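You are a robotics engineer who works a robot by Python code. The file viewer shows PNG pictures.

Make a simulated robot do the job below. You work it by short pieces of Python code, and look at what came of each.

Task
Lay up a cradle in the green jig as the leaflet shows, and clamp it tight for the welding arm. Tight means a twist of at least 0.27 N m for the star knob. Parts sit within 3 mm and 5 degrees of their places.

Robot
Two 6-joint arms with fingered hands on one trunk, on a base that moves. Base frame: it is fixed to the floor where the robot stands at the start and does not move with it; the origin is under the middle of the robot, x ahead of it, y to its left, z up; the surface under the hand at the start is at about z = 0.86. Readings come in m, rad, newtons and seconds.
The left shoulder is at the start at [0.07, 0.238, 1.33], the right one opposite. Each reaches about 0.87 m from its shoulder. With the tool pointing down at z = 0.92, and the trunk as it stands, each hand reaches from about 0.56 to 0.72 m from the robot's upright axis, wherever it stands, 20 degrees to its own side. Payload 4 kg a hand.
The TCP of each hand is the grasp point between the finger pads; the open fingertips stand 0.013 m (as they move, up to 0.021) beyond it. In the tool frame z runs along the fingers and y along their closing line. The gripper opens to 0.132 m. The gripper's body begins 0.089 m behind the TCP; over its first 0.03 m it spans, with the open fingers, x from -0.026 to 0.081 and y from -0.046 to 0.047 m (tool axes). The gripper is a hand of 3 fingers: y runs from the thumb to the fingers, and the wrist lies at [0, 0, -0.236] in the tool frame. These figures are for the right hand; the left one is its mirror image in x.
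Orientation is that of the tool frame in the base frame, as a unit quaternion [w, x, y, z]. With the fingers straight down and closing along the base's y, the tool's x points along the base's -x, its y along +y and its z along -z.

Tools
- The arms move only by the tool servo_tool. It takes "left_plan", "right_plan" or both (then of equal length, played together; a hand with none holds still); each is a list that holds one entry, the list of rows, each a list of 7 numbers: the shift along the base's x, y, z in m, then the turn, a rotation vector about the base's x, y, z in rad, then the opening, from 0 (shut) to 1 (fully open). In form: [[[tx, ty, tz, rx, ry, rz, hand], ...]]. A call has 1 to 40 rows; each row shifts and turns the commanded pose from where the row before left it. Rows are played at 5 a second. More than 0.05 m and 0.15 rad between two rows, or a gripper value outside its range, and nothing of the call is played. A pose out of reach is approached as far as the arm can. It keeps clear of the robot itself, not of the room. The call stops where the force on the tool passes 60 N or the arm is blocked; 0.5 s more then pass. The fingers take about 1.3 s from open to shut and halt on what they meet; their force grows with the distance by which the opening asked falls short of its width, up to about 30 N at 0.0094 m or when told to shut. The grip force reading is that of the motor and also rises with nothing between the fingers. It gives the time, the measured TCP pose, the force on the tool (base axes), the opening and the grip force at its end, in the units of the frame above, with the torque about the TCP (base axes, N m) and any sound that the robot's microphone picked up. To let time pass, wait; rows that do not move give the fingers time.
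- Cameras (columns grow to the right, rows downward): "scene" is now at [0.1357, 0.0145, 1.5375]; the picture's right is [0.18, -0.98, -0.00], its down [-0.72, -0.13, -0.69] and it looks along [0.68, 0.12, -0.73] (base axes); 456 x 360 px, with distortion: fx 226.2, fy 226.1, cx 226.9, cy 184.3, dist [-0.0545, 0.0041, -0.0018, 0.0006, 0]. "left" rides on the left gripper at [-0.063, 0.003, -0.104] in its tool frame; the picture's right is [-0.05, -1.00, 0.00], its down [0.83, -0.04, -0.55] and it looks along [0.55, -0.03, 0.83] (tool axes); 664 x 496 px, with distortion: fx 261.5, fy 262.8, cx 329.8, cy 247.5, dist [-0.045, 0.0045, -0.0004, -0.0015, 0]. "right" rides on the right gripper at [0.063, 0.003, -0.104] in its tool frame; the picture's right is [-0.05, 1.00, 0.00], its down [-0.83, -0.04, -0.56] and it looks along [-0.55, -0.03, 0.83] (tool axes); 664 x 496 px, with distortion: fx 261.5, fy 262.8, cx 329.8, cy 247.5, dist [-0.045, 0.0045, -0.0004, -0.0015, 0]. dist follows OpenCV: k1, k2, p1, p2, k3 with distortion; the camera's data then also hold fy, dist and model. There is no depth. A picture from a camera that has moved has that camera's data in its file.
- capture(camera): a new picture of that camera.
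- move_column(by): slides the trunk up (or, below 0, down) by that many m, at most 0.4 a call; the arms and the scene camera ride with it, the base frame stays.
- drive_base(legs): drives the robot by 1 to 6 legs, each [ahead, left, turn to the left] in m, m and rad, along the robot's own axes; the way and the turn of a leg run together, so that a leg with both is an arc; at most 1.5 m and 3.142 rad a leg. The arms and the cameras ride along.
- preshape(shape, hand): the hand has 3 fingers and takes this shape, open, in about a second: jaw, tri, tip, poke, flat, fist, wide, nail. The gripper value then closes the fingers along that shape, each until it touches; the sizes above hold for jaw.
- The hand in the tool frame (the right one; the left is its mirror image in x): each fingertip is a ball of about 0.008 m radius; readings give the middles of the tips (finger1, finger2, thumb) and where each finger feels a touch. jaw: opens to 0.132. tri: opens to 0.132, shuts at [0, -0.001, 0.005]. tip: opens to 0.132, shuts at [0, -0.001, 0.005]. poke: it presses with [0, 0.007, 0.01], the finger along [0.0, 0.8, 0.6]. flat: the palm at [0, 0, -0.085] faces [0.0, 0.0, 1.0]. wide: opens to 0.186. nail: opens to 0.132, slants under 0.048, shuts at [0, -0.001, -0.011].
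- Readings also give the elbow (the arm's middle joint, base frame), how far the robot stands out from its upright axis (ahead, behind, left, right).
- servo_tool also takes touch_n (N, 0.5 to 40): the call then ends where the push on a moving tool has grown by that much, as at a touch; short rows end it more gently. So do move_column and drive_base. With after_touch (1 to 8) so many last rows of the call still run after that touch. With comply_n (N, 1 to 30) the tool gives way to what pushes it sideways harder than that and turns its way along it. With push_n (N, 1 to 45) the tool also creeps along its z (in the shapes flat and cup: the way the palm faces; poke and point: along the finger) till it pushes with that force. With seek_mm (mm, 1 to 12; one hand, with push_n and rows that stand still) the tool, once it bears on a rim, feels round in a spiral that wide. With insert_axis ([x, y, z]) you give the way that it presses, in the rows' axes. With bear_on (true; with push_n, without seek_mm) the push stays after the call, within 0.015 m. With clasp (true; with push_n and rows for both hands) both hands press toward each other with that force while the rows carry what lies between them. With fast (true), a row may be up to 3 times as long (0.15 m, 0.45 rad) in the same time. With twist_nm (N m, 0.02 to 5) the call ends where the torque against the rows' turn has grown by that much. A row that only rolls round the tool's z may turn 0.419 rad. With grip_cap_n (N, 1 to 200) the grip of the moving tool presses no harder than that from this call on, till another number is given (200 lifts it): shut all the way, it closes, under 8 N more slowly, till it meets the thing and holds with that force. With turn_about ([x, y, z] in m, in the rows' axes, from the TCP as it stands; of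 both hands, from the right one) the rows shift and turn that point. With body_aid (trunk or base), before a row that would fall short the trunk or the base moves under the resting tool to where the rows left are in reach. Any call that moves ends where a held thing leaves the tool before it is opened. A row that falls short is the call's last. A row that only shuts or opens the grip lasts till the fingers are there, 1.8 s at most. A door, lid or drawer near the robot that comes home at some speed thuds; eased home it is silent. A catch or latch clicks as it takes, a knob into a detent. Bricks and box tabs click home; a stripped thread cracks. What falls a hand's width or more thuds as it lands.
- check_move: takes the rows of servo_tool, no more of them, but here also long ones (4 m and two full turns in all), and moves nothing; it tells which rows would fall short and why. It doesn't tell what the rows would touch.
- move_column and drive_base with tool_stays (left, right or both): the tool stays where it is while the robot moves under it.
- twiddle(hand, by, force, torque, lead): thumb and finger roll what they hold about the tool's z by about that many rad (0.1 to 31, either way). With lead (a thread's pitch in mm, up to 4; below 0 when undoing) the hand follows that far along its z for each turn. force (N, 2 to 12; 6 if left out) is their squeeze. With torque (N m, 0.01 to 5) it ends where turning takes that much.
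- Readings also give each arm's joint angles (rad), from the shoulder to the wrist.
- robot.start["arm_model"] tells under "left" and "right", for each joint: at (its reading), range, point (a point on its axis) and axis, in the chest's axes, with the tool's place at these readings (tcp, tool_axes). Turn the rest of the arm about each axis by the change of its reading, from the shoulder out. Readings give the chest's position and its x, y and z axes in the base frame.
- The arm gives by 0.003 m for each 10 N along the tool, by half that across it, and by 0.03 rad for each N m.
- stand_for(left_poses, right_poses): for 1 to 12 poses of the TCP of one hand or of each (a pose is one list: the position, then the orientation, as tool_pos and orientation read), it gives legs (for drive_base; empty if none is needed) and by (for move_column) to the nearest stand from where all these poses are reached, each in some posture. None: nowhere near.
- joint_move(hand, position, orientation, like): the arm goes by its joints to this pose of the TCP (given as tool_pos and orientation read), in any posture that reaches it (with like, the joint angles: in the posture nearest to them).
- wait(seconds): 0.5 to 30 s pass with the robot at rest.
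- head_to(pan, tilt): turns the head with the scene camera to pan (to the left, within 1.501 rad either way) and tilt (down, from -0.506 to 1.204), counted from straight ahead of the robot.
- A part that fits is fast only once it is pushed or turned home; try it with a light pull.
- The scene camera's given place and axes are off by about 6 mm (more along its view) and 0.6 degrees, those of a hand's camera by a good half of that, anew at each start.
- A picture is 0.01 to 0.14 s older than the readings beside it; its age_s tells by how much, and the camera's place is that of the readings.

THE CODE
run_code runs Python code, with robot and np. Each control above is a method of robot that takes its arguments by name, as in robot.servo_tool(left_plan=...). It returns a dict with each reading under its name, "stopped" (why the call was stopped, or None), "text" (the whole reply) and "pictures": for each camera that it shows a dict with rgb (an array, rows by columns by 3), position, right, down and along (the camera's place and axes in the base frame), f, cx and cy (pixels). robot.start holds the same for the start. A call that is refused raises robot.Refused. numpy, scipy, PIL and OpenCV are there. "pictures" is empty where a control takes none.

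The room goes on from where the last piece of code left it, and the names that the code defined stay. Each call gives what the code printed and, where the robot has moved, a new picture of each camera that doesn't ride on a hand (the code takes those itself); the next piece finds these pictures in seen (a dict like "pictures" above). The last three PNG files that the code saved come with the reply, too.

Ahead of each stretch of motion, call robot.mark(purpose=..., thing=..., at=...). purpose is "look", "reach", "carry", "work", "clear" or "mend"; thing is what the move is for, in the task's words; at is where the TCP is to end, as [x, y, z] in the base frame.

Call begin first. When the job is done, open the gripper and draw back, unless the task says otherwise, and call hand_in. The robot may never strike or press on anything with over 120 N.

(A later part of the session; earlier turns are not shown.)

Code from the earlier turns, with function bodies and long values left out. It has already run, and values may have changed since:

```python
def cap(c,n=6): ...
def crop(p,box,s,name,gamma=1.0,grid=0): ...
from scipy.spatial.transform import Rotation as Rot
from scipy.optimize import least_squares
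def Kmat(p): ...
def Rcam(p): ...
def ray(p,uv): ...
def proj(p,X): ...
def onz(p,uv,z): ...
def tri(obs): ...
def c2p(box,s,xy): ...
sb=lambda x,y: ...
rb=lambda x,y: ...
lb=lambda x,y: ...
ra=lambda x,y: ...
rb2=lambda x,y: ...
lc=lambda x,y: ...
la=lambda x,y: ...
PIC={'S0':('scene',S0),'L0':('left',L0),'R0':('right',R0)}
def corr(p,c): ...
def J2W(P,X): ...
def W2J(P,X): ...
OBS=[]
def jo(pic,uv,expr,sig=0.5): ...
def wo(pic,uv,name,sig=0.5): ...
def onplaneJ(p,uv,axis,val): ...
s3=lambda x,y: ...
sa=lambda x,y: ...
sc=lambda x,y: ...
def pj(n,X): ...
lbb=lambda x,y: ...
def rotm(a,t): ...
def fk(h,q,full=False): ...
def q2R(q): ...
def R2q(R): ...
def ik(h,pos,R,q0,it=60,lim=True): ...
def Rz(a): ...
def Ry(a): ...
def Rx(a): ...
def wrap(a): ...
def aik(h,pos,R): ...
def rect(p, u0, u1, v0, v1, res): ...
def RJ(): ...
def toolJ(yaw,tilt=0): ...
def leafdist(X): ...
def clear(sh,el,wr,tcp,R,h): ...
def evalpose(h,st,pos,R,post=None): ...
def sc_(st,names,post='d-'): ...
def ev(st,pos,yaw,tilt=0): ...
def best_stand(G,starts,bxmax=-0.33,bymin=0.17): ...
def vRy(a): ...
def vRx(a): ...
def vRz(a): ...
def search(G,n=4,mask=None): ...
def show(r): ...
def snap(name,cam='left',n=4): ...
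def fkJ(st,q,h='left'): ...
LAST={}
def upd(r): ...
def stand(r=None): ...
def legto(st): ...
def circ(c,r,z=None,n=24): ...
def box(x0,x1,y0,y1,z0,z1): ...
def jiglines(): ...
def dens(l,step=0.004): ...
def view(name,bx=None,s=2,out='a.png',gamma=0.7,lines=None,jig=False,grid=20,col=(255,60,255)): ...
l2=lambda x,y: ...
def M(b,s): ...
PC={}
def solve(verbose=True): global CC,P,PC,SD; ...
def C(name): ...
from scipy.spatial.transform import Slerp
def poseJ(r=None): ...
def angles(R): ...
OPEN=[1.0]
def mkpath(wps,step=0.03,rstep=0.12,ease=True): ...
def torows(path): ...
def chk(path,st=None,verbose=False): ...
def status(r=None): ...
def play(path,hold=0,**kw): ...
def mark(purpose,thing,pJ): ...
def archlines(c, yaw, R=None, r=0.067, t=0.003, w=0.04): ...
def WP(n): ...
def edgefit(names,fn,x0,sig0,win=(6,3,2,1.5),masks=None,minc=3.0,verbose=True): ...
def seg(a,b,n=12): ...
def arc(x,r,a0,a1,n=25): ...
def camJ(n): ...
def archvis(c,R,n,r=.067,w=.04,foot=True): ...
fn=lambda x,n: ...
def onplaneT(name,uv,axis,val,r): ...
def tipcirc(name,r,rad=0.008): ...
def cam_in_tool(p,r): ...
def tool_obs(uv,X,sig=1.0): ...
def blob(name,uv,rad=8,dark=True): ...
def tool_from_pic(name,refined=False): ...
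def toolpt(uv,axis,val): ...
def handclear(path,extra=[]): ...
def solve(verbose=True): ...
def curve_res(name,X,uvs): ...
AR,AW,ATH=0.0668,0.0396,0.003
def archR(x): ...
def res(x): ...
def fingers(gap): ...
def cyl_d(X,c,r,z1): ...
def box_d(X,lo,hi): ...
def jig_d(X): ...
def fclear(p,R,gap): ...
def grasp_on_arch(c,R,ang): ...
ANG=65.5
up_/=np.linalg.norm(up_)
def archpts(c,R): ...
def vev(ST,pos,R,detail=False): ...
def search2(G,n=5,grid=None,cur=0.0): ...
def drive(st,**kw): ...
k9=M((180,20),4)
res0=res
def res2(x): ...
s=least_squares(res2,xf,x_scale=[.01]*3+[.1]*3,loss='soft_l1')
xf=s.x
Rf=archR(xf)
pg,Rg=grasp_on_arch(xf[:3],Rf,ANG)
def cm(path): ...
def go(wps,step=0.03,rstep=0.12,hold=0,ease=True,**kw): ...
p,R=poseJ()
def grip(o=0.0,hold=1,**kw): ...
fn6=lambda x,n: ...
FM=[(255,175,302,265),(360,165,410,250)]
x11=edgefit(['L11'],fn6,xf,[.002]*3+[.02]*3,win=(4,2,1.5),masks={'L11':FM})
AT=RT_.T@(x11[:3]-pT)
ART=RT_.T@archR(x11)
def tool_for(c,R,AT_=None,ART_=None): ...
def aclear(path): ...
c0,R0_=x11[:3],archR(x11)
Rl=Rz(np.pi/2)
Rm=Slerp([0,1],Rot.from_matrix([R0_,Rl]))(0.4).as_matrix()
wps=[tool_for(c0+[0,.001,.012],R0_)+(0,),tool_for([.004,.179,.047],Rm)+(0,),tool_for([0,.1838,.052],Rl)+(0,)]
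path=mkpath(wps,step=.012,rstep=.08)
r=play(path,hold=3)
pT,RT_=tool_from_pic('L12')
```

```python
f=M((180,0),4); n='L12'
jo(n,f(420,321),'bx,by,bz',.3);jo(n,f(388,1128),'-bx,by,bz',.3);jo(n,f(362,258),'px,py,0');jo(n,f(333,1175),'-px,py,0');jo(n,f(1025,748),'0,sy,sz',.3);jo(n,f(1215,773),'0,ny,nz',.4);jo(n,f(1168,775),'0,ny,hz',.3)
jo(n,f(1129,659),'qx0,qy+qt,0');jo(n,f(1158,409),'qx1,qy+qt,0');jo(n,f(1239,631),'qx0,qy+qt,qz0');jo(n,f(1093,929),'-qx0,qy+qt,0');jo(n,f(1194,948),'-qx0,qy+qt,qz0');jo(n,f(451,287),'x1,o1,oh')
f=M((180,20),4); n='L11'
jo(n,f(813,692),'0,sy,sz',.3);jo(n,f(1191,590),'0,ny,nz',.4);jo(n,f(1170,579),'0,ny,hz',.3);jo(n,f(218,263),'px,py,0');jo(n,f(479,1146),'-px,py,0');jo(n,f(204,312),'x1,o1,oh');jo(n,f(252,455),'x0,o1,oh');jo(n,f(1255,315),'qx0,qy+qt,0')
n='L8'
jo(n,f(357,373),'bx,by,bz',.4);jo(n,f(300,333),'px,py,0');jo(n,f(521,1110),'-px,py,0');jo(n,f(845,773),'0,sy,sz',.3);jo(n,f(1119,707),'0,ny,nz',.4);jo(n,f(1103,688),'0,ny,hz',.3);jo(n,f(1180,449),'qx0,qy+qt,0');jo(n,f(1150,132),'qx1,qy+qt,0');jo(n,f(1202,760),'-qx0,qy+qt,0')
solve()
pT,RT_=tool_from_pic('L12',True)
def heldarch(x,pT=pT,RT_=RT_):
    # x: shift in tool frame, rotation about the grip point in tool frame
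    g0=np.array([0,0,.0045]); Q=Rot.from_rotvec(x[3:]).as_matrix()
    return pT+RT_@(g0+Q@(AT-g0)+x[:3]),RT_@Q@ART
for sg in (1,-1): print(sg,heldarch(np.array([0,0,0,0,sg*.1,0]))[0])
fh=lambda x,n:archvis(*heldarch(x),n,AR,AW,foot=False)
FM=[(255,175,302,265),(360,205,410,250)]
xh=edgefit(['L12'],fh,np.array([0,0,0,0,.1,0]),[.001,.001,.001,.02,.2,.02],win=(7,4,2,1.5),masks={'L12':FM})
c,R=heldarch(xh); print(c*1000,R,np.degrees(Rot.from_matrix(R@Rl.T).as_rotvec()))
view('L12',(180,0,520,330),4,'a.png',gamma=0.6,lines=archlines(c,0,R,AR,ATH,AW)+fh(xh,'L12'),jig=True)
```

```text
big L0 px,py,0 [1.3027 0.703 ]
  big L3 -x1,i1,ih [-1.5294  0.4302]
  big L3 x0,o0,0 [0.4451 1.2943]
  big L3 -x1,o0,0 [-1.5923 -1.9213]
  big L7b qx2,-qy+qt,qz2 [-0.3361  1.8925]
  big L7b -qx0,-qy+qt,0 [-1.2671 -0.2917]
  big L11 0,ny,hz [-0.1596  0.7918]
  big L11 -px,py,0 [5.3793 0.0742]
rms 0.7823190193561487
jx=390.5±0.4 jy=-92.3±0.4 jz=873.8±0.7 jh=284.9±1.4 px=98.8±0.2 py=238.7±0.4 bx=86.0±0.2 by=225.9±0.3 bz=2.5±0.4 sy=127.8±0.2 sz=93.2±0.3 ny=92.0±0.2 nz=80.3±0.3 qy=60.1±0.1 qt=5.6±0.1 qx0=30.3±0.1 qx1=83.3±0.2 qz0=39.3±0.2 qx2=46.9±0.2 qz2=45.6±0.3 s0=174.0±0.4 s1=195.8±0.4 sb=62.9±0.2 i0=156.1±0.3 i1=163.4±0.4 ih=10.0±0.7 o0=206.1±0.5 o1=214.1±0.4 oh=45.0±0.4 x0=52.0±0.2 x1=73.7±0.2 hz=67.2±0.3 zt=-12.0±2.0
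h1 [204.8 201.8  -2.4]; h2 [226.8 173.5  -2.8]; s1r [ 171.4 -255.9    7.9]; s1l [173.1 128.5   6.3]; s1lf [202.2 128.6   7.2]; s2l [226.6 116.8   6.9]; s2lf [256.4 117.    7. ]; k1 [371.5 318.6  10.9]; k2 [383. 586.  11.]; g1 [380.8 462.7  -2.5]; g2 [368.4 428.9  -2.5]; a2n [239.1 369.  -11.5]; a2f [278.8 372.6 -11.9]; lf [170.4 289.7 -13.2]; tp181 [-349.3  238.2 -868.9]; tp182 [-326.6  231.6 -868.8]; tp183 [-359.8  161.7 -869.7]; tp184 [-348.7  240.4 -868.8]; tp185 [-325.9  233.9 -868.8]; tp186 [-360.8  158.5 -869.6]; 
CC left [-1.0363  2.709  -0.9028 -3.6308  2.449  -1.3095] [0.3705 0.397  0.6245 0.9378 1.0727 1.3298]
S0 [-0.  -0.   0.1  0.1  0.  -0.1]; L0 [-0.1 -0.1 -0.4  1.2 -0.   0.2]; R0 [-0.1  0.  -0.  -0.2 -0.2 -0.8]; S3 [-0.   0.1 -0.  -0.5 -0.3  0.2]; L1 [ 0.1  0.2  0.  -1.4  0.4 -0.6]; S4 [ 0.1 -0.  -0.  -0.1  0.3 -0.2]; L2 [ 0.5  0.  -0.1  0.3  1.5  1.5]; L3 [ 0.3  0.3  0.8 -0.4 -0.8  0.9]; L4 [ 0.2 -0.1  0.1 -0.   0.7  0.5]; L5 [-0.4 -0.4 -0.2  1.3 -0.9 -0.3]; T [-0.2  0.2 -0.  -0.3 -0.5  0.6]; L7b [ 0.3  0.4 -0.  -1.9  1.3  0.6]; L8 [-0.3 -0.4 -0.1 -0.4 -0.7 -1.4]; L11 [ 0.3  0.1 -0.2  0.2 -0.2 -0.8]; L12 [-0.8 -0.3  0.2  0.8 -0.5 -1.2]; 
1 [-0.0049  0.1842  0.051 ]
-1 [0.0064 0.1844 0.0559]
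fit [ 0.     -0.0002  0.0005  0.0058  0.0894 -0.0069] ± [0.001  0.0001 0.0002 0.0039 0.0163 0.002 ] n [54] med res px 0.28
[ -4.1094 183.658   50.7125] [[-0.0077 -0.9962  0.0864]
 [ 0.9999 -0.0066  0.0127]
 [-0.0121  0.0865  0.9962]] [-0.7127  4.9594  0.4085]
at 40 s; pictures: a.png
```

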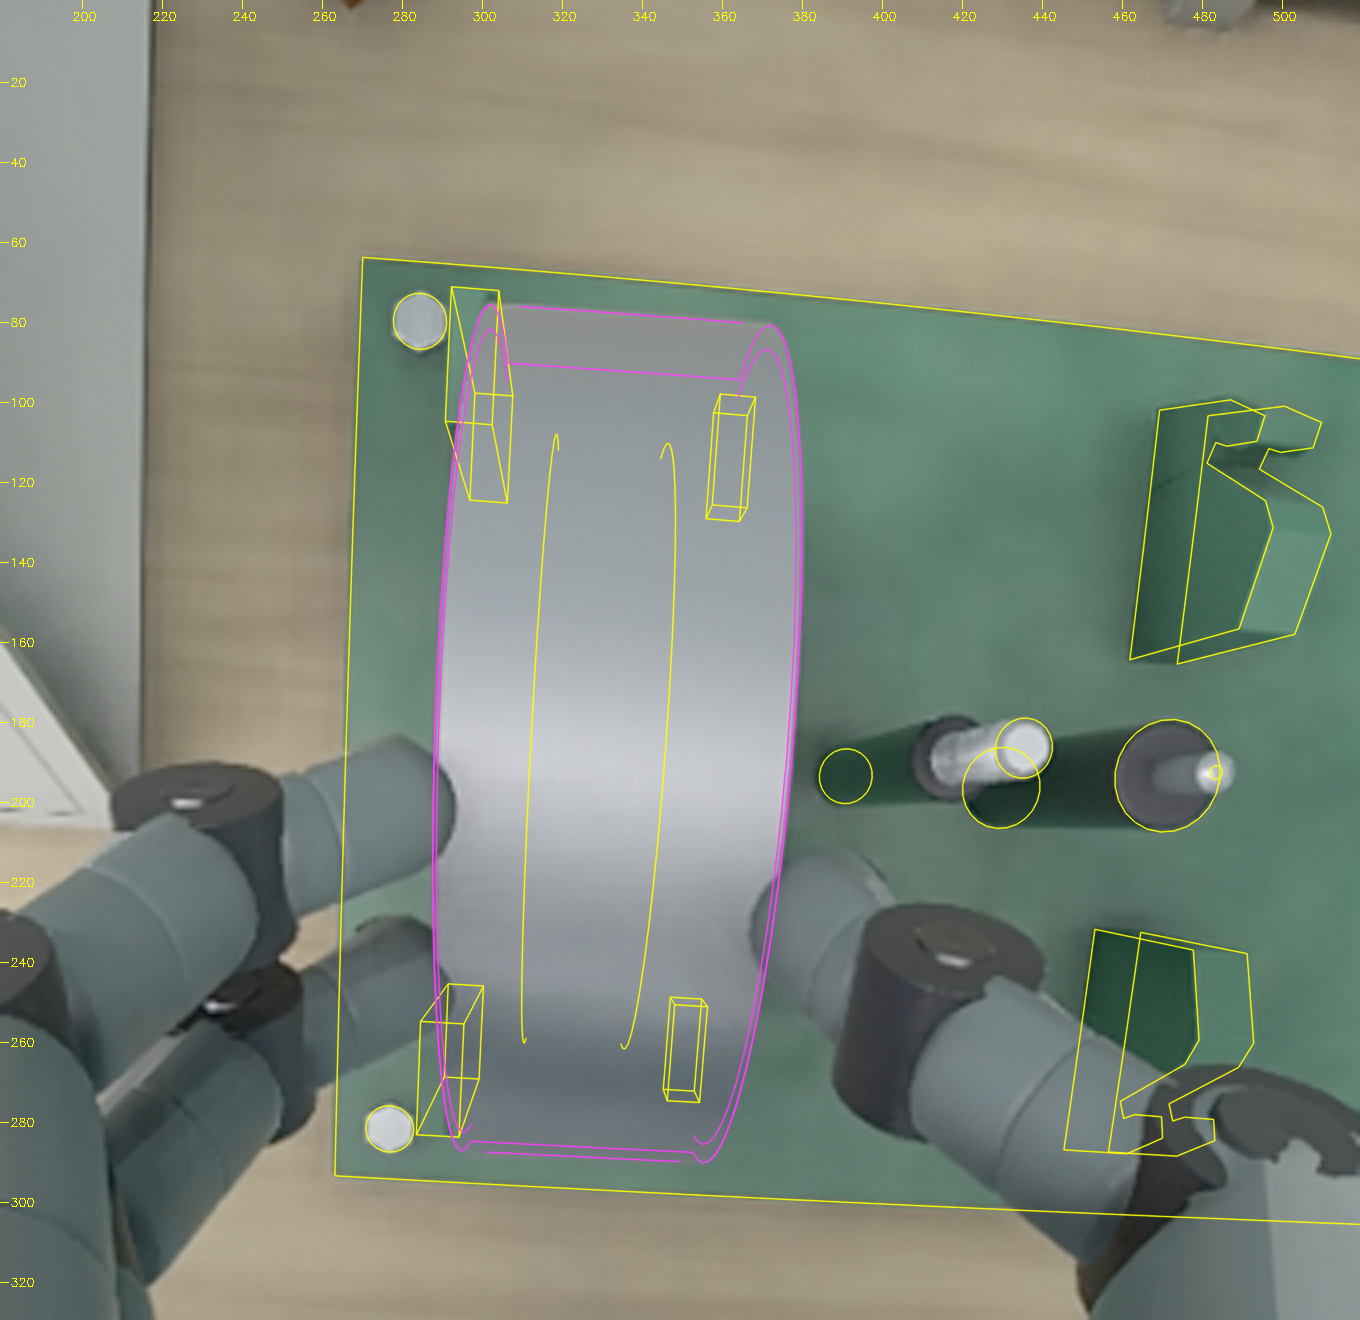

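```python
OBS[:]=[o for o in OBS if not (o[0]=='L11' and o[4]=='-px,py,0')]
OVR=[None]
def poseJ(r=None):
    if r is None and OVR[0] is not None: return OVR[0]
    r=r or LAST
    return W2J(P,r['left_tool_pos']),RJ().T@q2R(r['left_orientation'])
_play=play
def play(path,hold=0,**kw):
    rows=torows(path)+[[0,0,0,0,0,0,float(np.clip(path[-1][2],0,1))]]*hold
    r=robot.servo_tool(left_plan=[rows],**kw); OPEN[0]=rows[-1][6]; OVR[0]=None
    for k in list(LAST):
        if k not in robot.start: del LAST[k]
    upd(r); status(r); return r
def status(r=None):
    r=r or LAST; p,R=poseJ(r)
    ex={k:r[k] for k in r if k not in robot.start and k!='pictures' and 'right' not in k and 'joints allow' not in k and 'mean force' not in k and not k.startswith('stopped in')}
    print('t',r['t'],'stop',r['stopped'],'| J',np.round(p*1000,1),'ang',angles(R),'| F_J',np.round(RJ().T@r.get('left_mean force',r['left_force']),1),'T_J',np.round(RJ().T@r['left_ft_torque'],2),'| gap',r['left_finger_gap'],'grip',r['left_grip_force'],'| dz',round(stand(r)[3],3),ex)
OVR[0]=(pT,RT_)
AT=RT_.T@(c-pT); ART=RT_.T@R
Rl2=Ry(np.radians(0.7))@Rl
YA=.1848
wps=[tool_for([0,YA,.040],Rl2)+(0,),tool_for([0,YA,.018],Rl2)+(0,)]
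path=mkpath(wps,step=.012,rstep=.05); chk(path); ok=cm(path); aclear(path)
pf,Rf_=tool_for([0,YA,0],Rl2); print(pf,angles(Rf_),fclear(pf,Rf_,.036),fclear(pf,Rf_,.048),vev(stand(),pf,Rf_,True))
path2=mkpath(wps+[tool_for([0,YA,-.004],Rl2)+(0,)],step=.012,rstep=.05); print(cm(path2))
```

```text
rows 6 min margin 0.025 at 2 min clearance 0.215 max dq 0.06
[ -3. 184.  49.] {'saddle': 10.8, 'ostop': 1.0} {}
[ -2. 184.  44.] {'saddle': 10.9, 'ostop': 0.6} {}
[  0. 185.  38.] {'saddle': 10.1, 'ostop': 0.4} {}
[  0. 185.  29.] {'saddle': 5.9, 'ostop': 0.4} {'saddle': 19.8}
[  0. 185.  22.] {'saddle': 3.3, 'ostop': 0.4, 'istop': 11.0} {'saddle': 14.5}
[  0. 185.  18.] {'saddle': 2.3, 'ostop': 0.4, 'istop': 7.4} {'saddle': 12.2}
[-0.0261  0.1848  0.0613] [90.3  28.98  0.46] {'saddle': 7.0, 'ostop': 10.3} {'saddle': 13.0, 'ostop': 10.9} (array([0.0473]), array([[-0.8357, -0.0827, -0.    ,  2.14  , -0.5731, -1.1591,  2.9386]]), array([0.2067]))
True
at 40 s; pictures: scene
```

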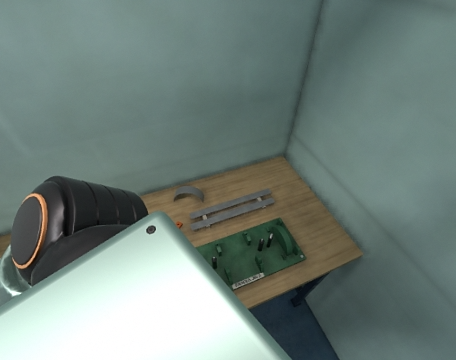

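```python
mark("mend","fallen arch, onto the left saddle",pf)
path2=mkpath(wps+[tool_for([0,YA,-.003],Rl2)+(0,)],step=.008,rstep=.05)
r=play(path2,touch_n=4)
snap('L13'); pT,RT_=tool_from_pic('L13'); print('arch centre',(pT+RT_@AT)*1000)
view('L13',(180,0,520,330),4,'a.png',gamma=0.6,lines=archlines([0,YA,0],0,Rl,AR,ATH,AW),jig=True)
view('L13',(180,0,520,330),4,'b.png',gamma=0.6)
```

```text
t 43.3 stop stopped in row 9 (left hand): the force on the tool changed by as much as was asked; the commanded pose now lies on the row's line, as far along as the tool got | J [-26.6 184.5  64. ] ang [90.21 29.    0.82] | F_J [ 0.1  0.4 -0.5] T_J [0.09 0.02 0.02] | gap 0.0356 grip 22.4 | dz 0.16 {'left_touch': [[-0.0107, 0.0215, 0.0055], [0.0124, 0.0216, 0.0043], [0.0008, -0.0193, 0.004]]}
arch centre [  0.3686 184.1132   3.236 ]
at 43 s; pictures: scene, a.png, b.png
```

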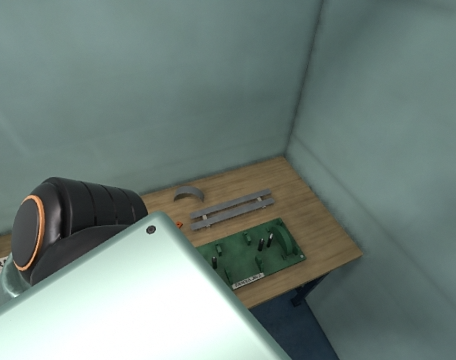

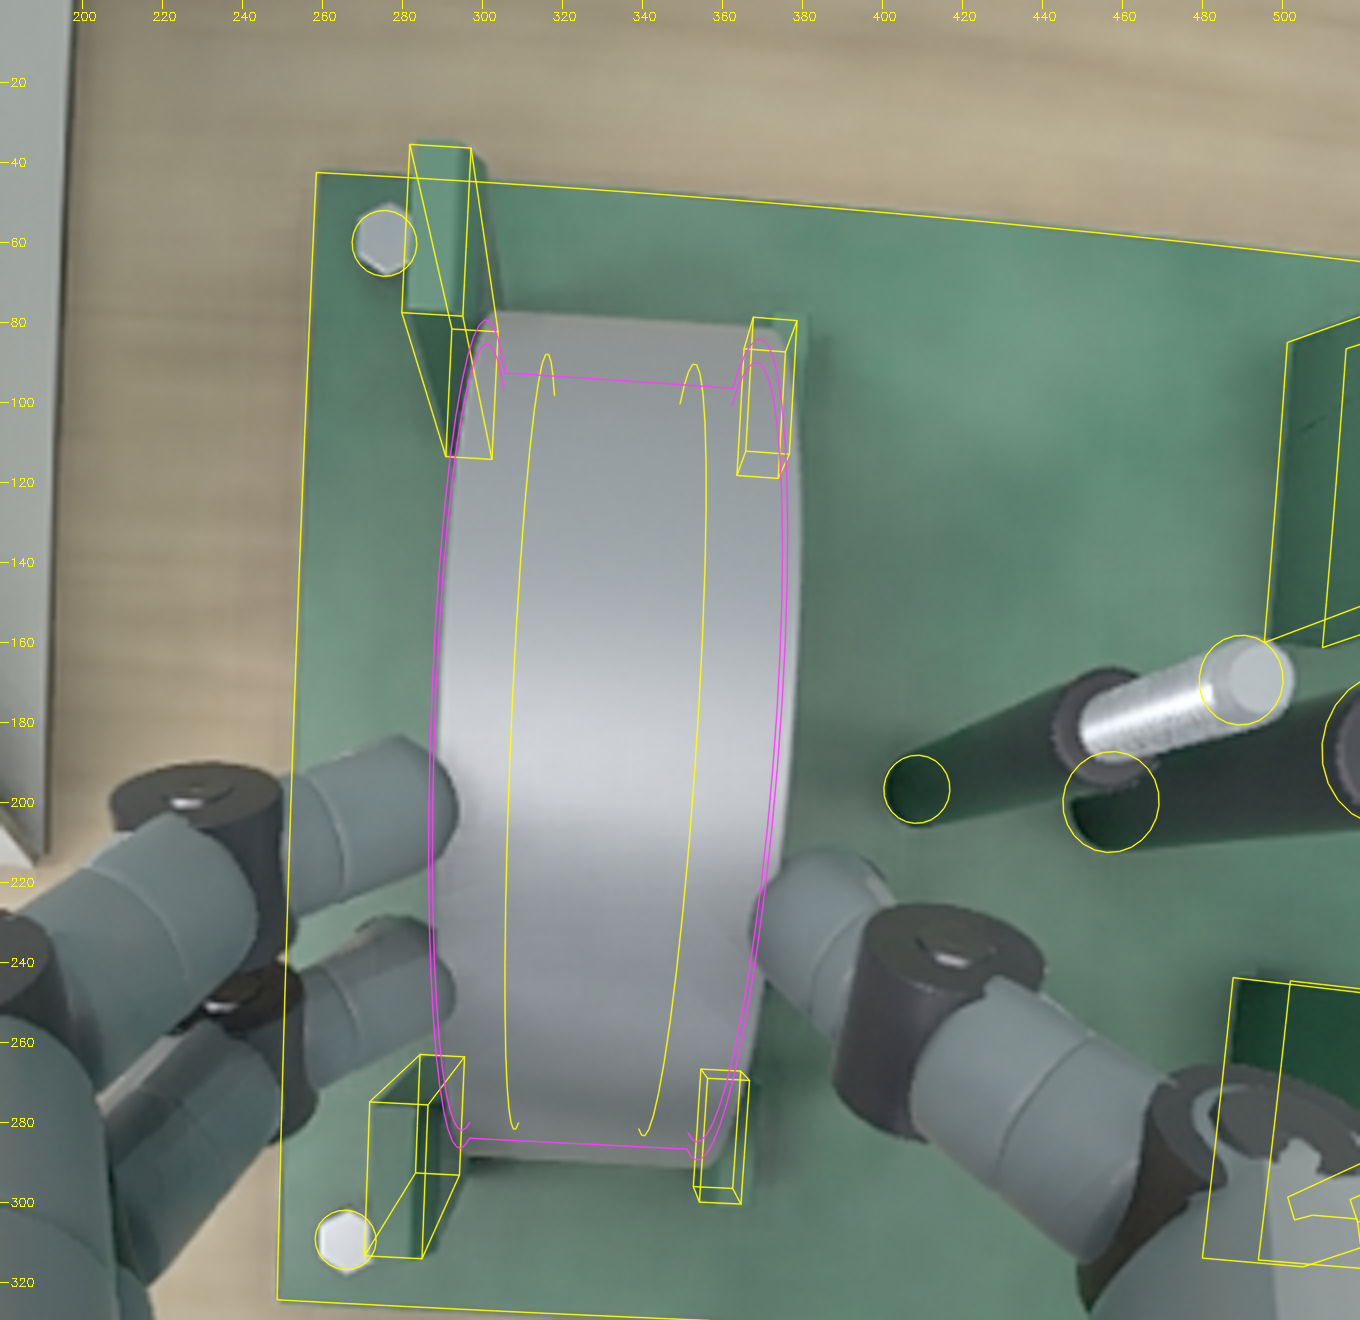

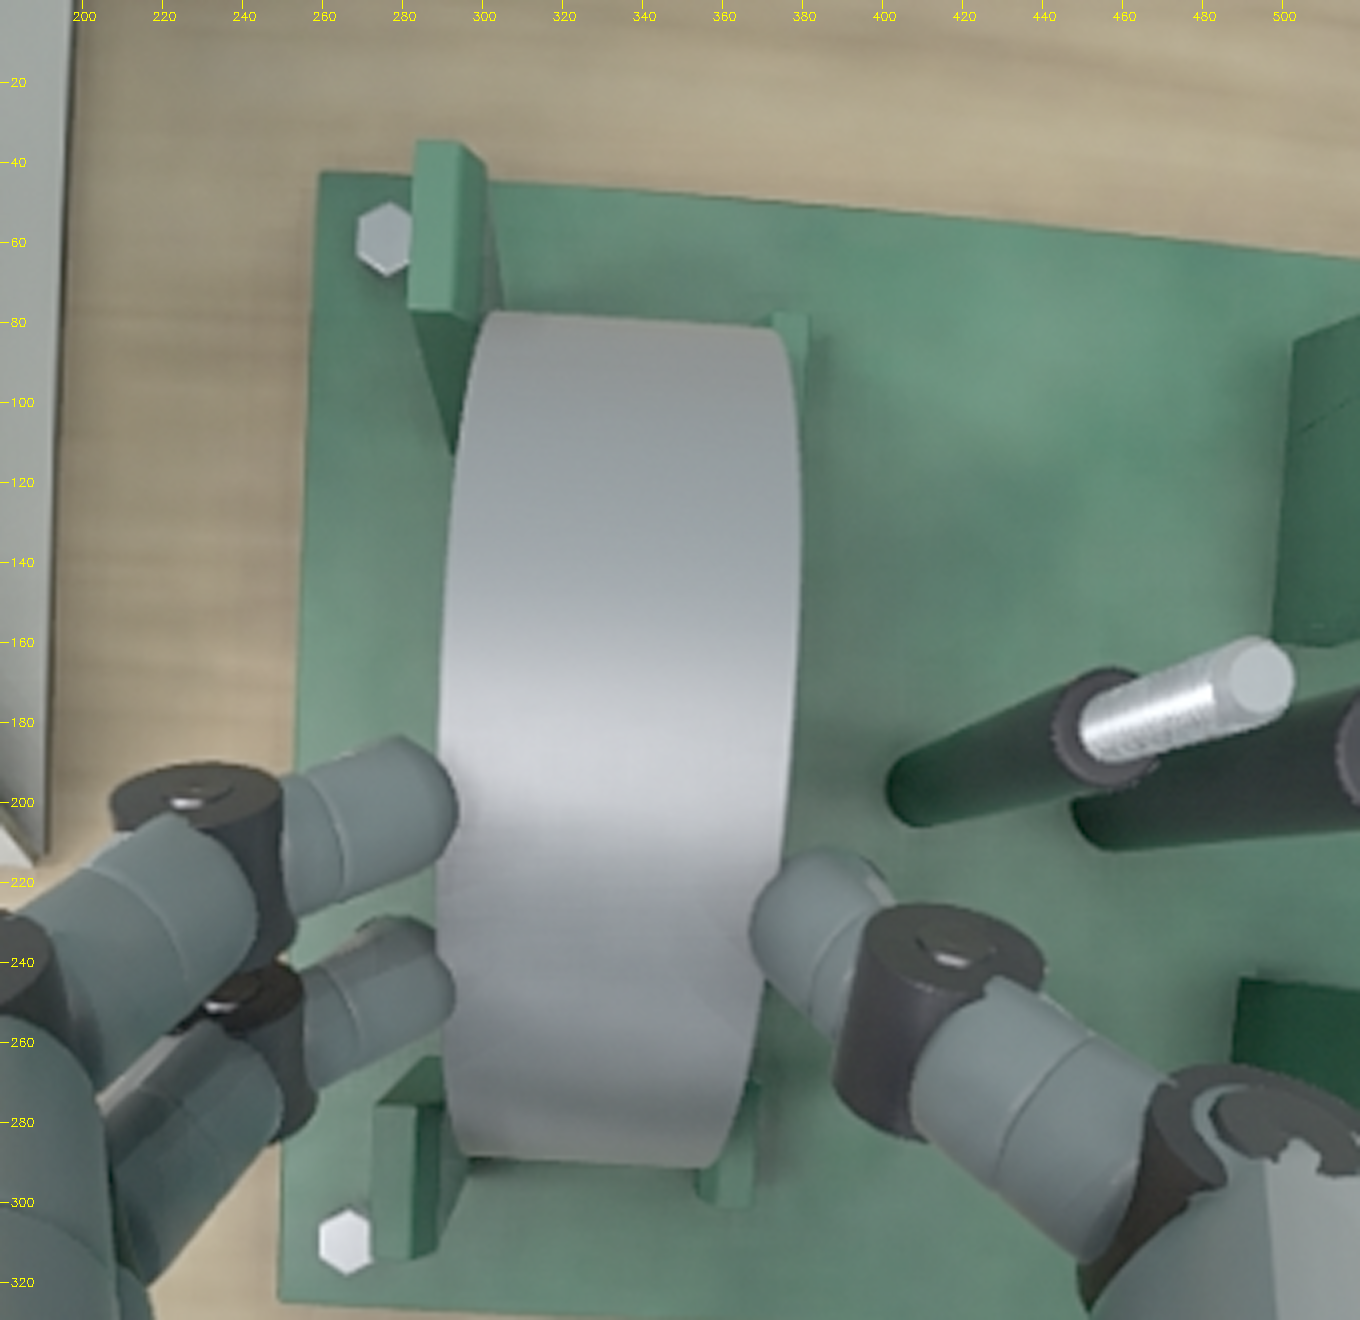

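```python
mark("clear","arch on the left saddle",poseJ()[0])
r=grip(0.39,hold=2)
snap('L14')
view('L14',(180,0,580,330),3.4,'a.png',gamma=0.6)
print(np.abs(PIC['L14'][1]['position']-PIC['L13'][1]['position']))
```

```text
t 44.9 stop None | J [-26.7 184.6  63.7] ang [90.13 28.99  0.68] | F_J [ 0.1  0.2 -0.1] T_J [ 0.02  0.   -0.02] | gap 0.0517 grip 0.0 | dz 0.161 {}
[0.0001 0.0001 0.0003]
at 45 s; pictures: scene, a.png
```

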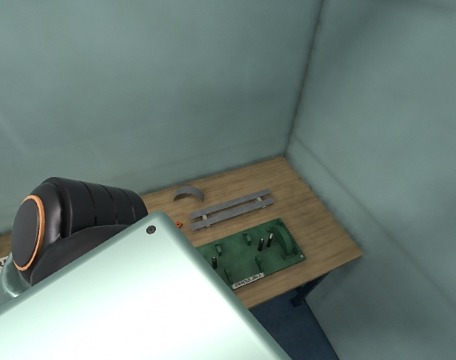

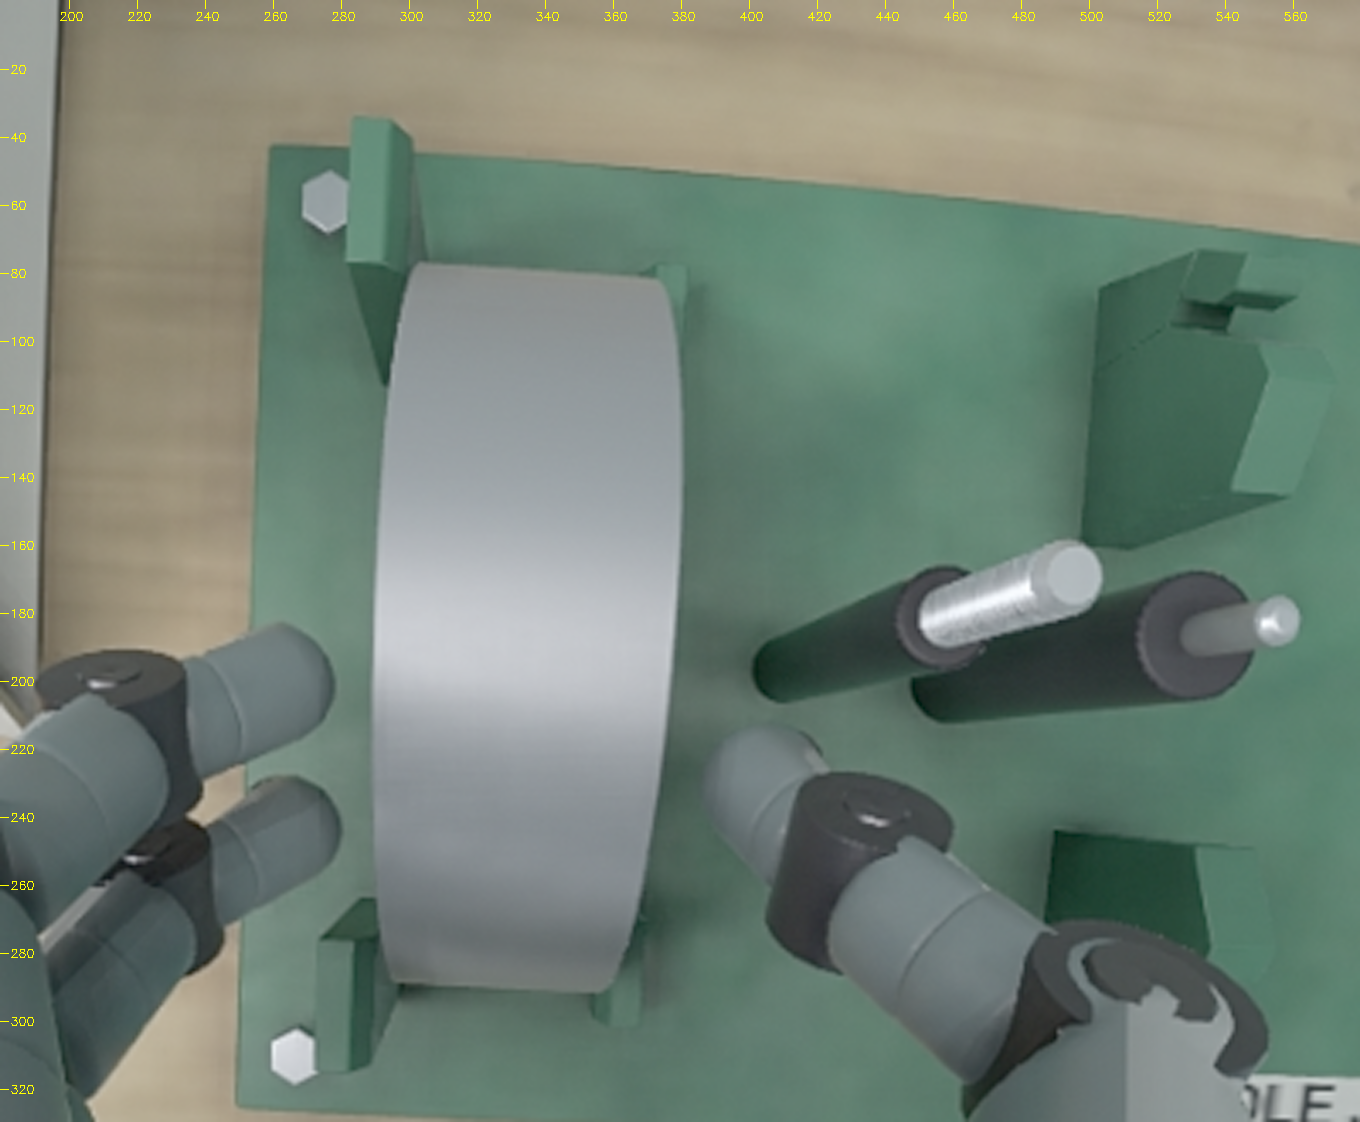

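```python
f=M((180,0),3.4); n='L14'
jo(n,f(329,202),'bx,by,bz',.4);jo(n,f(295,1056),'-bx,by,bz',.4);jo(n,f(270,145),'px,py,0');jo(n,f(236,1105),'-px,py,0');jo(n,f(1072,576),'0,sy,sz',.4);jo(n,f(1277,621),'0,ny,nz',.5);jo(n,f(1195,635),'0,ny,hz',.4)
jo(n,f(1081,545),'qx0,qy+qt,0');jo(n,f(1099,290),'qx1,qy+qt,0');jo(n,f(1231,492),'qx0,qy+qt,qz0');jo(n,f(1055,830),'-qx0,qy+qt,0');jo(n,f(1196,847),'-qx0,qy+qt,qz0');jo(n,f(353,116),'x1,o1,oh');jo(n,f(346,262),'x0,o1,oh');jo(n,f(1269,376),'qx2,qy+qt,qz2');jo(n,f(1288,497),'qx0,qy-qt,qz0')
solve(False); print(PC['L14']*1000,{k:round(P[k]*1000,1) for k in ['jx','jy','jz','jh','sy','sz','ny','nz','hz']})
fs=lambda x,n:archvis(x[:3],archR(x[:6]),n,x[6],x[7],foot=False)
xs=edgefit(['L14'],fs,[0,.1848,.002,0,0,0,AR,AW],[.003]*3+[.03,.001,.03,.0003,.0003],win=(5,3,2,1.5))
view('L14',(180,0,580,330),3.4,'a.png',gamma=0.6,lines=fs(xs,'L14'),jig=True)
view('L14',(490,60,580,170),10,'b.png',gamma=0.6,grid=10)
```

```text
[-0.7349 -0.1467  0.6428  0.4478  0.1558 -1.3251] {'jx': np.float64(390.6), 'jy': np.float64(-92.3), 'jz': np.float64(874.0), 'jh': np.float64(285.1), 'sy': np.float64(127.7), 'sz': np.float64(93.5), 'ny': np.float64(92.0), 'nz': np.float64(80.4), 'hz': np.float64(67.3)}
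fit [-0.0002  0.1844  0.0021  0.0014 -0.      0.0007  0.0669  0.0391] ± [0.0001 0.0002 0.0009 0.0032 0.001  0.0013 0.0003 0.0002] n [66] med res px 0.16
at 45 s; pictures: a.png, b.png
```

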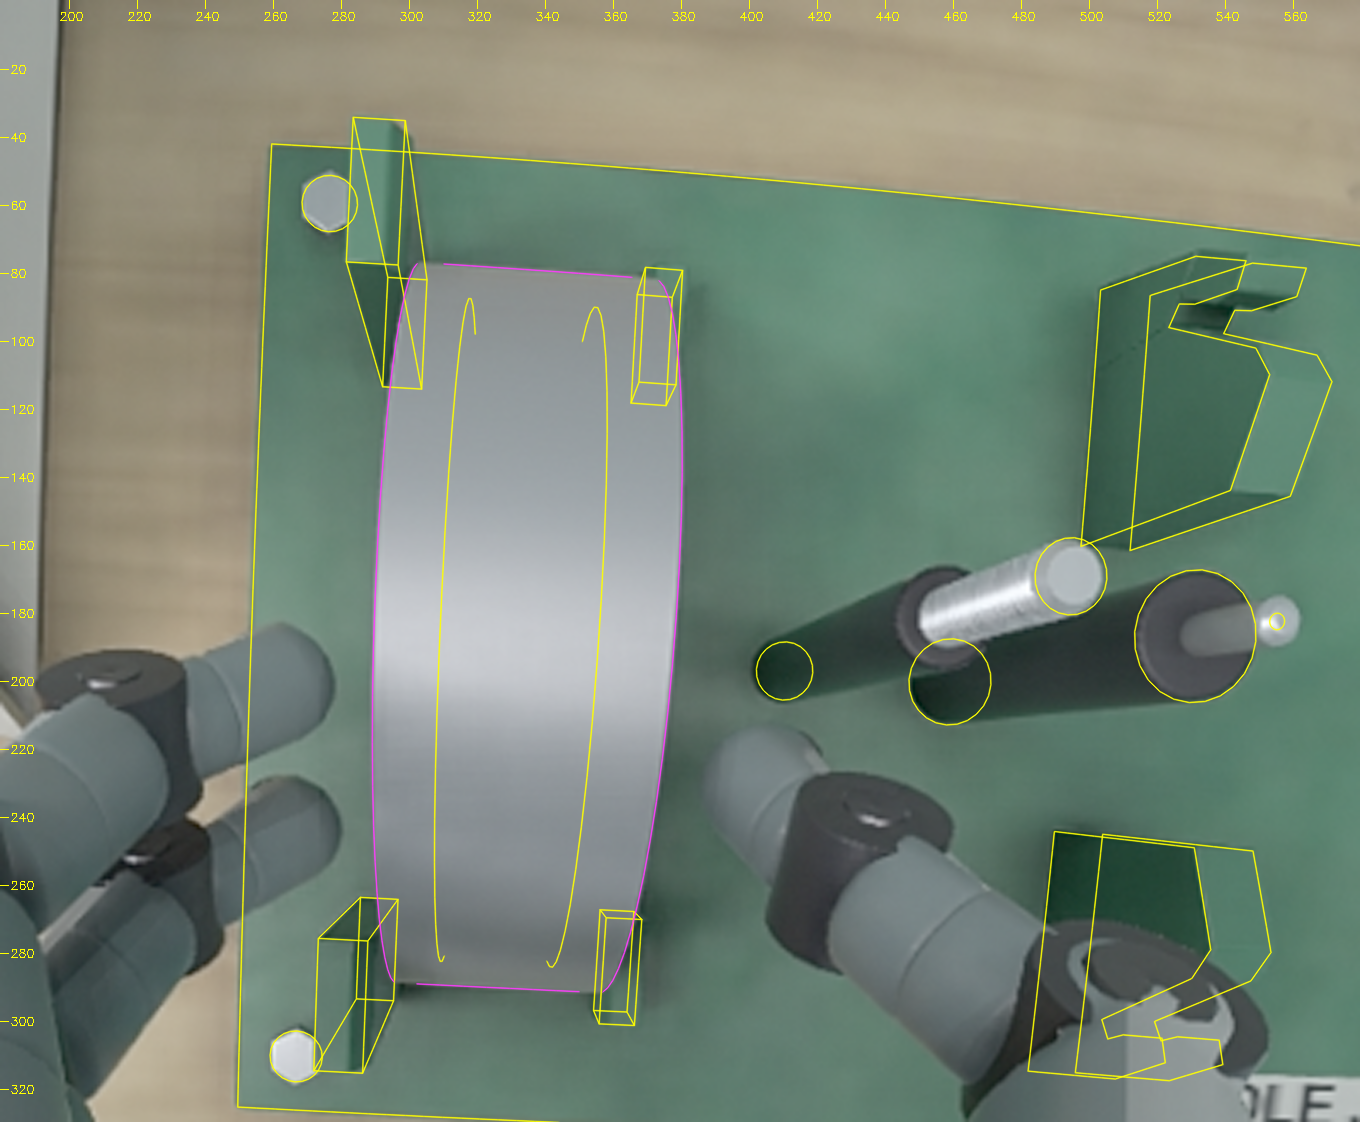

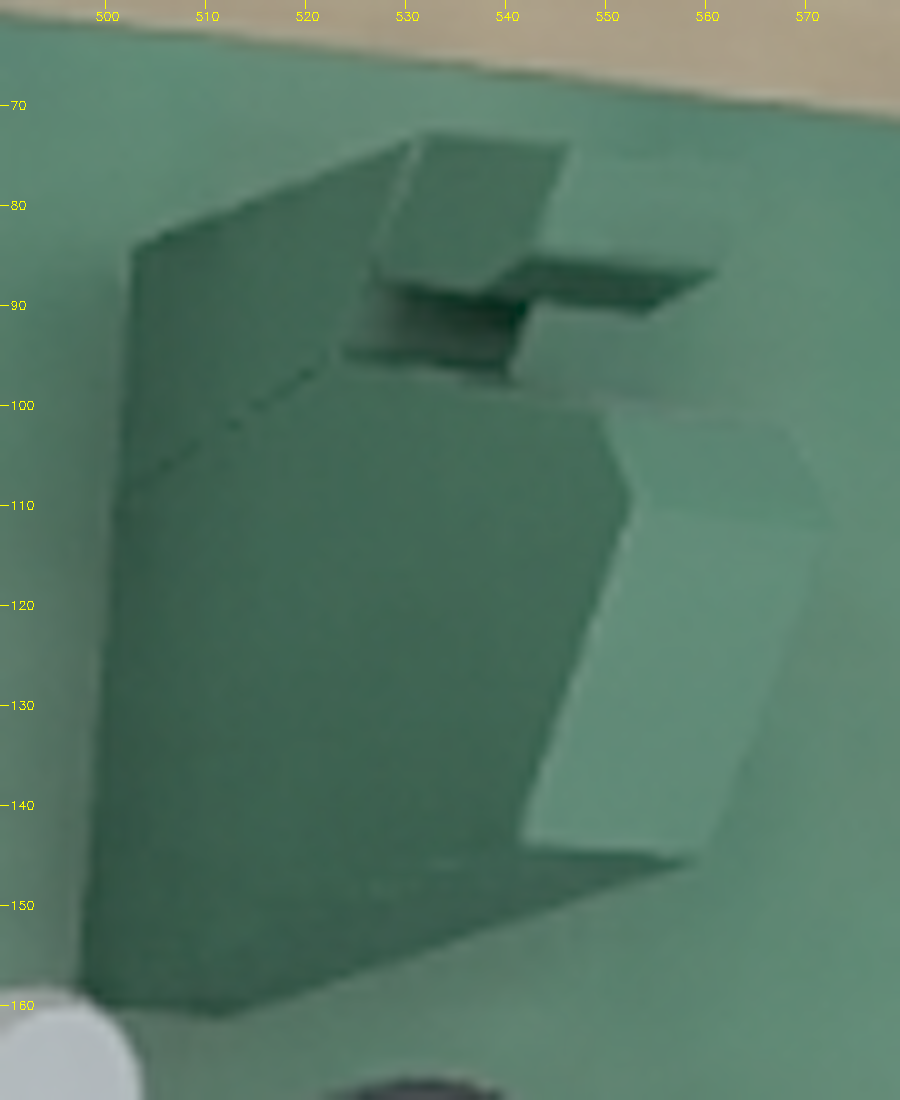

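```python
p,R=poseJ()
wps=[(p-R[:,2]*.03+[0,0,.008],R,.39),([-.02,.175,.135],toolJ(82,18),.41),([.10,.14,.15],toolJ(45,5),.45),([.27,.10,.125],toolJ(-10),.48),([.345,.088,.095],toolJ(-25),.48)]
path=mkpath(wps,step=.04,rstep=.145); chk(path); handclear(path); print([fclear(p,R,o*.132) for p,R,o in path[:8]])
if cm(path):
    mark("reach","second arch",[.35,.093,.057])
    r=play(path,hold=1)
    snap('L15'); view('L15',lines=archlines([.350,.093,-.012],-25))
```

```text
rows 18 min margin -0.3 at 6 min clearance 0.102 max dq 6.12
hand-leaflet clearance 0.062 at 5
[{'saddle': 19.5, 'ostop': 17.5}, {}, {}, {}, {}, {}, {}, {}]
left hand would fall short: row 5, 6, 7, 10, 11, 12, 13 (row 5: joint 6 at its end (1 is at the shoulder); short by 0.007 m and 0.035 rad; another posture of the arm reaches the last pose; with body_aid the robot looks for a place from which the rows are in reach)
left fingertips at the last pose, as now bent (base frame): [[0.728, 0.073, 0.963], [0.731, 0.096, 0.963], [0.662, 0.095, 0.964]]
at 45 s; pictures: scene
```

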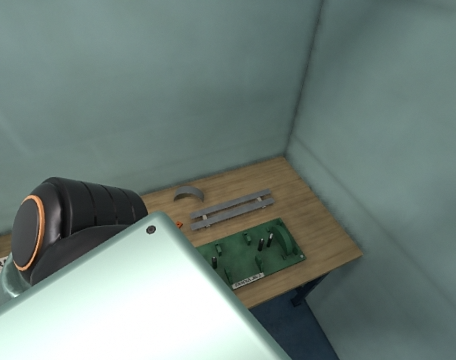

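```python
chk(path,verbose=True)
wps=[(p-R[:,2]*.022+[0,0,.012],toolJ(88,28),.39),([-.015,.172,.122],toolJ(68,20),.40),([.07,.13,.135],toolJ(40,12),.43),([.18,.09,.13],toolJ(8,6),.46),([.28,.08,.115],toolJ(-15,2),.48),([.345,.088,.095],toolJ(-25),.48)]
path=mkpath(wps,step=.04,rstep=.145); chk(path,verbose=True); handclear(path); print([fclear(p_,R_,o*.132) for p_,R_,o in path[:10]]); print(cm(path))
```

```text
[-0.033  0.185  0.078] -0.0 0.22 [-0.86 -0.13 -0.    2.2  -0.59 -1.18  2.89]
[-0.038  0.183  0.103] -0.03 0.233 [-0.88 -0.16 -0.    2.3  -0.56 -1.24  2.8 ]
[-0.026  0.177  0.125] 0.12 0.217 [-0.85  0.12 -0.    2.4  -0.28 -1.46  2.81]
[-0.006  0.171  0.137] 0.07 0.182 [-0.81  0.46 -0.    2.42  0.02 -1.55  2.93]
[0.019 0.164 0.14 ] -0.02 0.148 [-0.81  0.78 -0.    2.39  0.27 -1.47  3.03]
[0.043 0.157 0.143] -0.09 0.138 [-0.83  1.11 -0.    2.34  0.5  -1.31  3.09]
[0.068 0.149 0.146] -0.3 0.149 [-0.96  1.57 -0.    2.27  0.68 -0.98 -3.03]
[0.093 0.142 0.149] -0.3 0.147 [-0.89  1.57 -0.    2.19  0.84 -0.94  2.97]
[0.118 0.136 0.147] -0.3 0.145 [-0.85  1.57 -0.    2.11  0.95 -0.89  2.71]
[0.143 0.13  0.144] -0.3 0.144 [-0.83  1.57 -0.    2.01  1.05 -0.85  2.44]
[0.168 0.124 0.14 ] -0.3 0.147 [-0.8   1.57 -0.    1.92  1.16 -0.83  2.16]
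[0.193 0.118 0.136] -0.14 0.144 [-0.65  1.41 -0.    1.81  1.19 -0.97  1.8 ]
[0.218 0.112 0.133] 0.02 0.136 [-0.49  1.26 -0.    1.7   1.17 -1.11  1.5 ]
[0.242 0.106 0.129] 0.12 0.128 [-0.34  1.15 -0.    1.57  1.14 -1.22  1.22]
[0.267 0.101 0.125] 0.2 0.12 [-0.21  1.07 -0.    1.44  1.09 -1.3   0.95]
[0.302 0.095 0.112] 0.31 0.106 [-0.02  0.96 -0.    1.22  1.   -1.35  0.65]
[0.331 0.09  0.101] 0.38 0.102 [ 0.14  0.89  0.    1.01  0.91 -1.36  0.41]
[0.345 0.088 0.095] 0.34 0.105 [ 0.24  0.86  0.    0.88  0.86 -1.35  0.28]
rows 18 min margin -0.3 at 6 min clearance 0.102 max dq 6.12
[-0.032  0.185  0.078] 0.02 0.218 [-0.86 -0.11 -0.    2.2  -0.57 -1.18  2.88]
[-0.035  0.183  0.098] 0.02 0.226 [-0.88 -0.11 -0.    2.29 -0.53 -1.23  2.77]
[-0.027  0.179  0.108] 0.14 0.219 [-0.86  0.01 -0.    2.33 -0.4  -1.34  2.67]
[-0.019  0.174  0.118] 0.15 0.209 [-0.83  0.15 -0.    2.36 -0.26 -1.45  2.61]
[-0.002  0.166  0.124] 0.15 0.186 [-0.78  0.35 -0.    2.37 -0.08 -1.52  2.6 ]
[0.02  0.155 0.127] 0.17 0.154 [-0.74  0.56 -0.    2.34  0.12 -1.53  2.61]
[0.043 0.143 0.131] 0.21 0.131 [-0.7   0.76 -0.    2.3   0.31 -1.49  2.58]
[0.066 0.132 0.134] 0.27 0.121 [-0.65  0.91 -0.    2.24  0.48 -1.44  2.51]
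[0.091 0.122 0.134] 0.24 0.117 [-0.63  1.03 -0.    2.17  0.61 -1.35  2.39]
[0.118 0.113 0.133] 0.18 0.116 [-0.59  1.09 -0.    2.08  0.72 -1.29  2.21]
[0.144 0.103 0.132] 0.16 0.116 [-0.52  1.11 -0.    1.98  0.8  -1.27  1.98]
[0.17  0.094 0.13 ] 0.19 0.113 [-0.43  1.08 -0.    1.88  0.87 -1.29  1.73]
[0.201 0.088 0.127] 0.21 0.111 [-0.35  1.06 -0.    1.75  0.92 -1.29  1.47]
[0.234 0.085 0.122] 0.25 0.107 [-0.25  1.02 -0.    1.59  0.95 -1.31  1.19]
[0.268 0.081 0.117] 0.3 0.103 [-0.12  0.97 -0.    1.42  0.95 -1.34  0.9 ]
[0.302 0.083 0.108] 0.35 0.099 [ 0.02  0.92  0.    1.21  0.93 -1.36  0.62]
[0.331 0.086 0.099] 0.39 0.101 [ 0.15  0.88  0.    1.01  0.89 -1.36  0.4 ]
[0.345 0.088 0.095] 0.34 0.105 [ 0.24  0.86  0.    0.88  0.86 -1.35  0.28]
rows 18 min margin 0.017 at 1 min clearance 0.099 max dq 0.29
hand-leaflet clearance 0.072 at 5
[{'saddle': 19.1, 'ostop': 18.4}, {}, {}, {}, {'stud': 17.5}, {'stud': 16.7}, {}, {}, {}, {}]
True
at 45 s; pictures: scene
```

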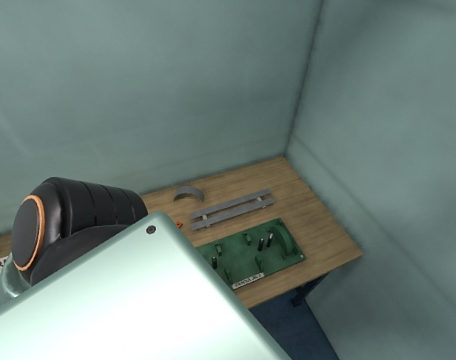

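```python
mark("reach","second arch",[.35,.093,.057])
r=play(path,hold=2)
snap('L15'); view('L15',lines=archlines([.350,.093,-.012],-25))
```

```text
t 50.0 stop None | J [345.1  89.4  94.5] ang [-25.26  -0.26   0.01] | F_J [ 0.2  0.1 -0. ] T_J [-0.03 -0.    0.01] | gap 0.0621 grip 0.0 | dz 0.159 {}
at 50 s; pictures: scene, a.png
```

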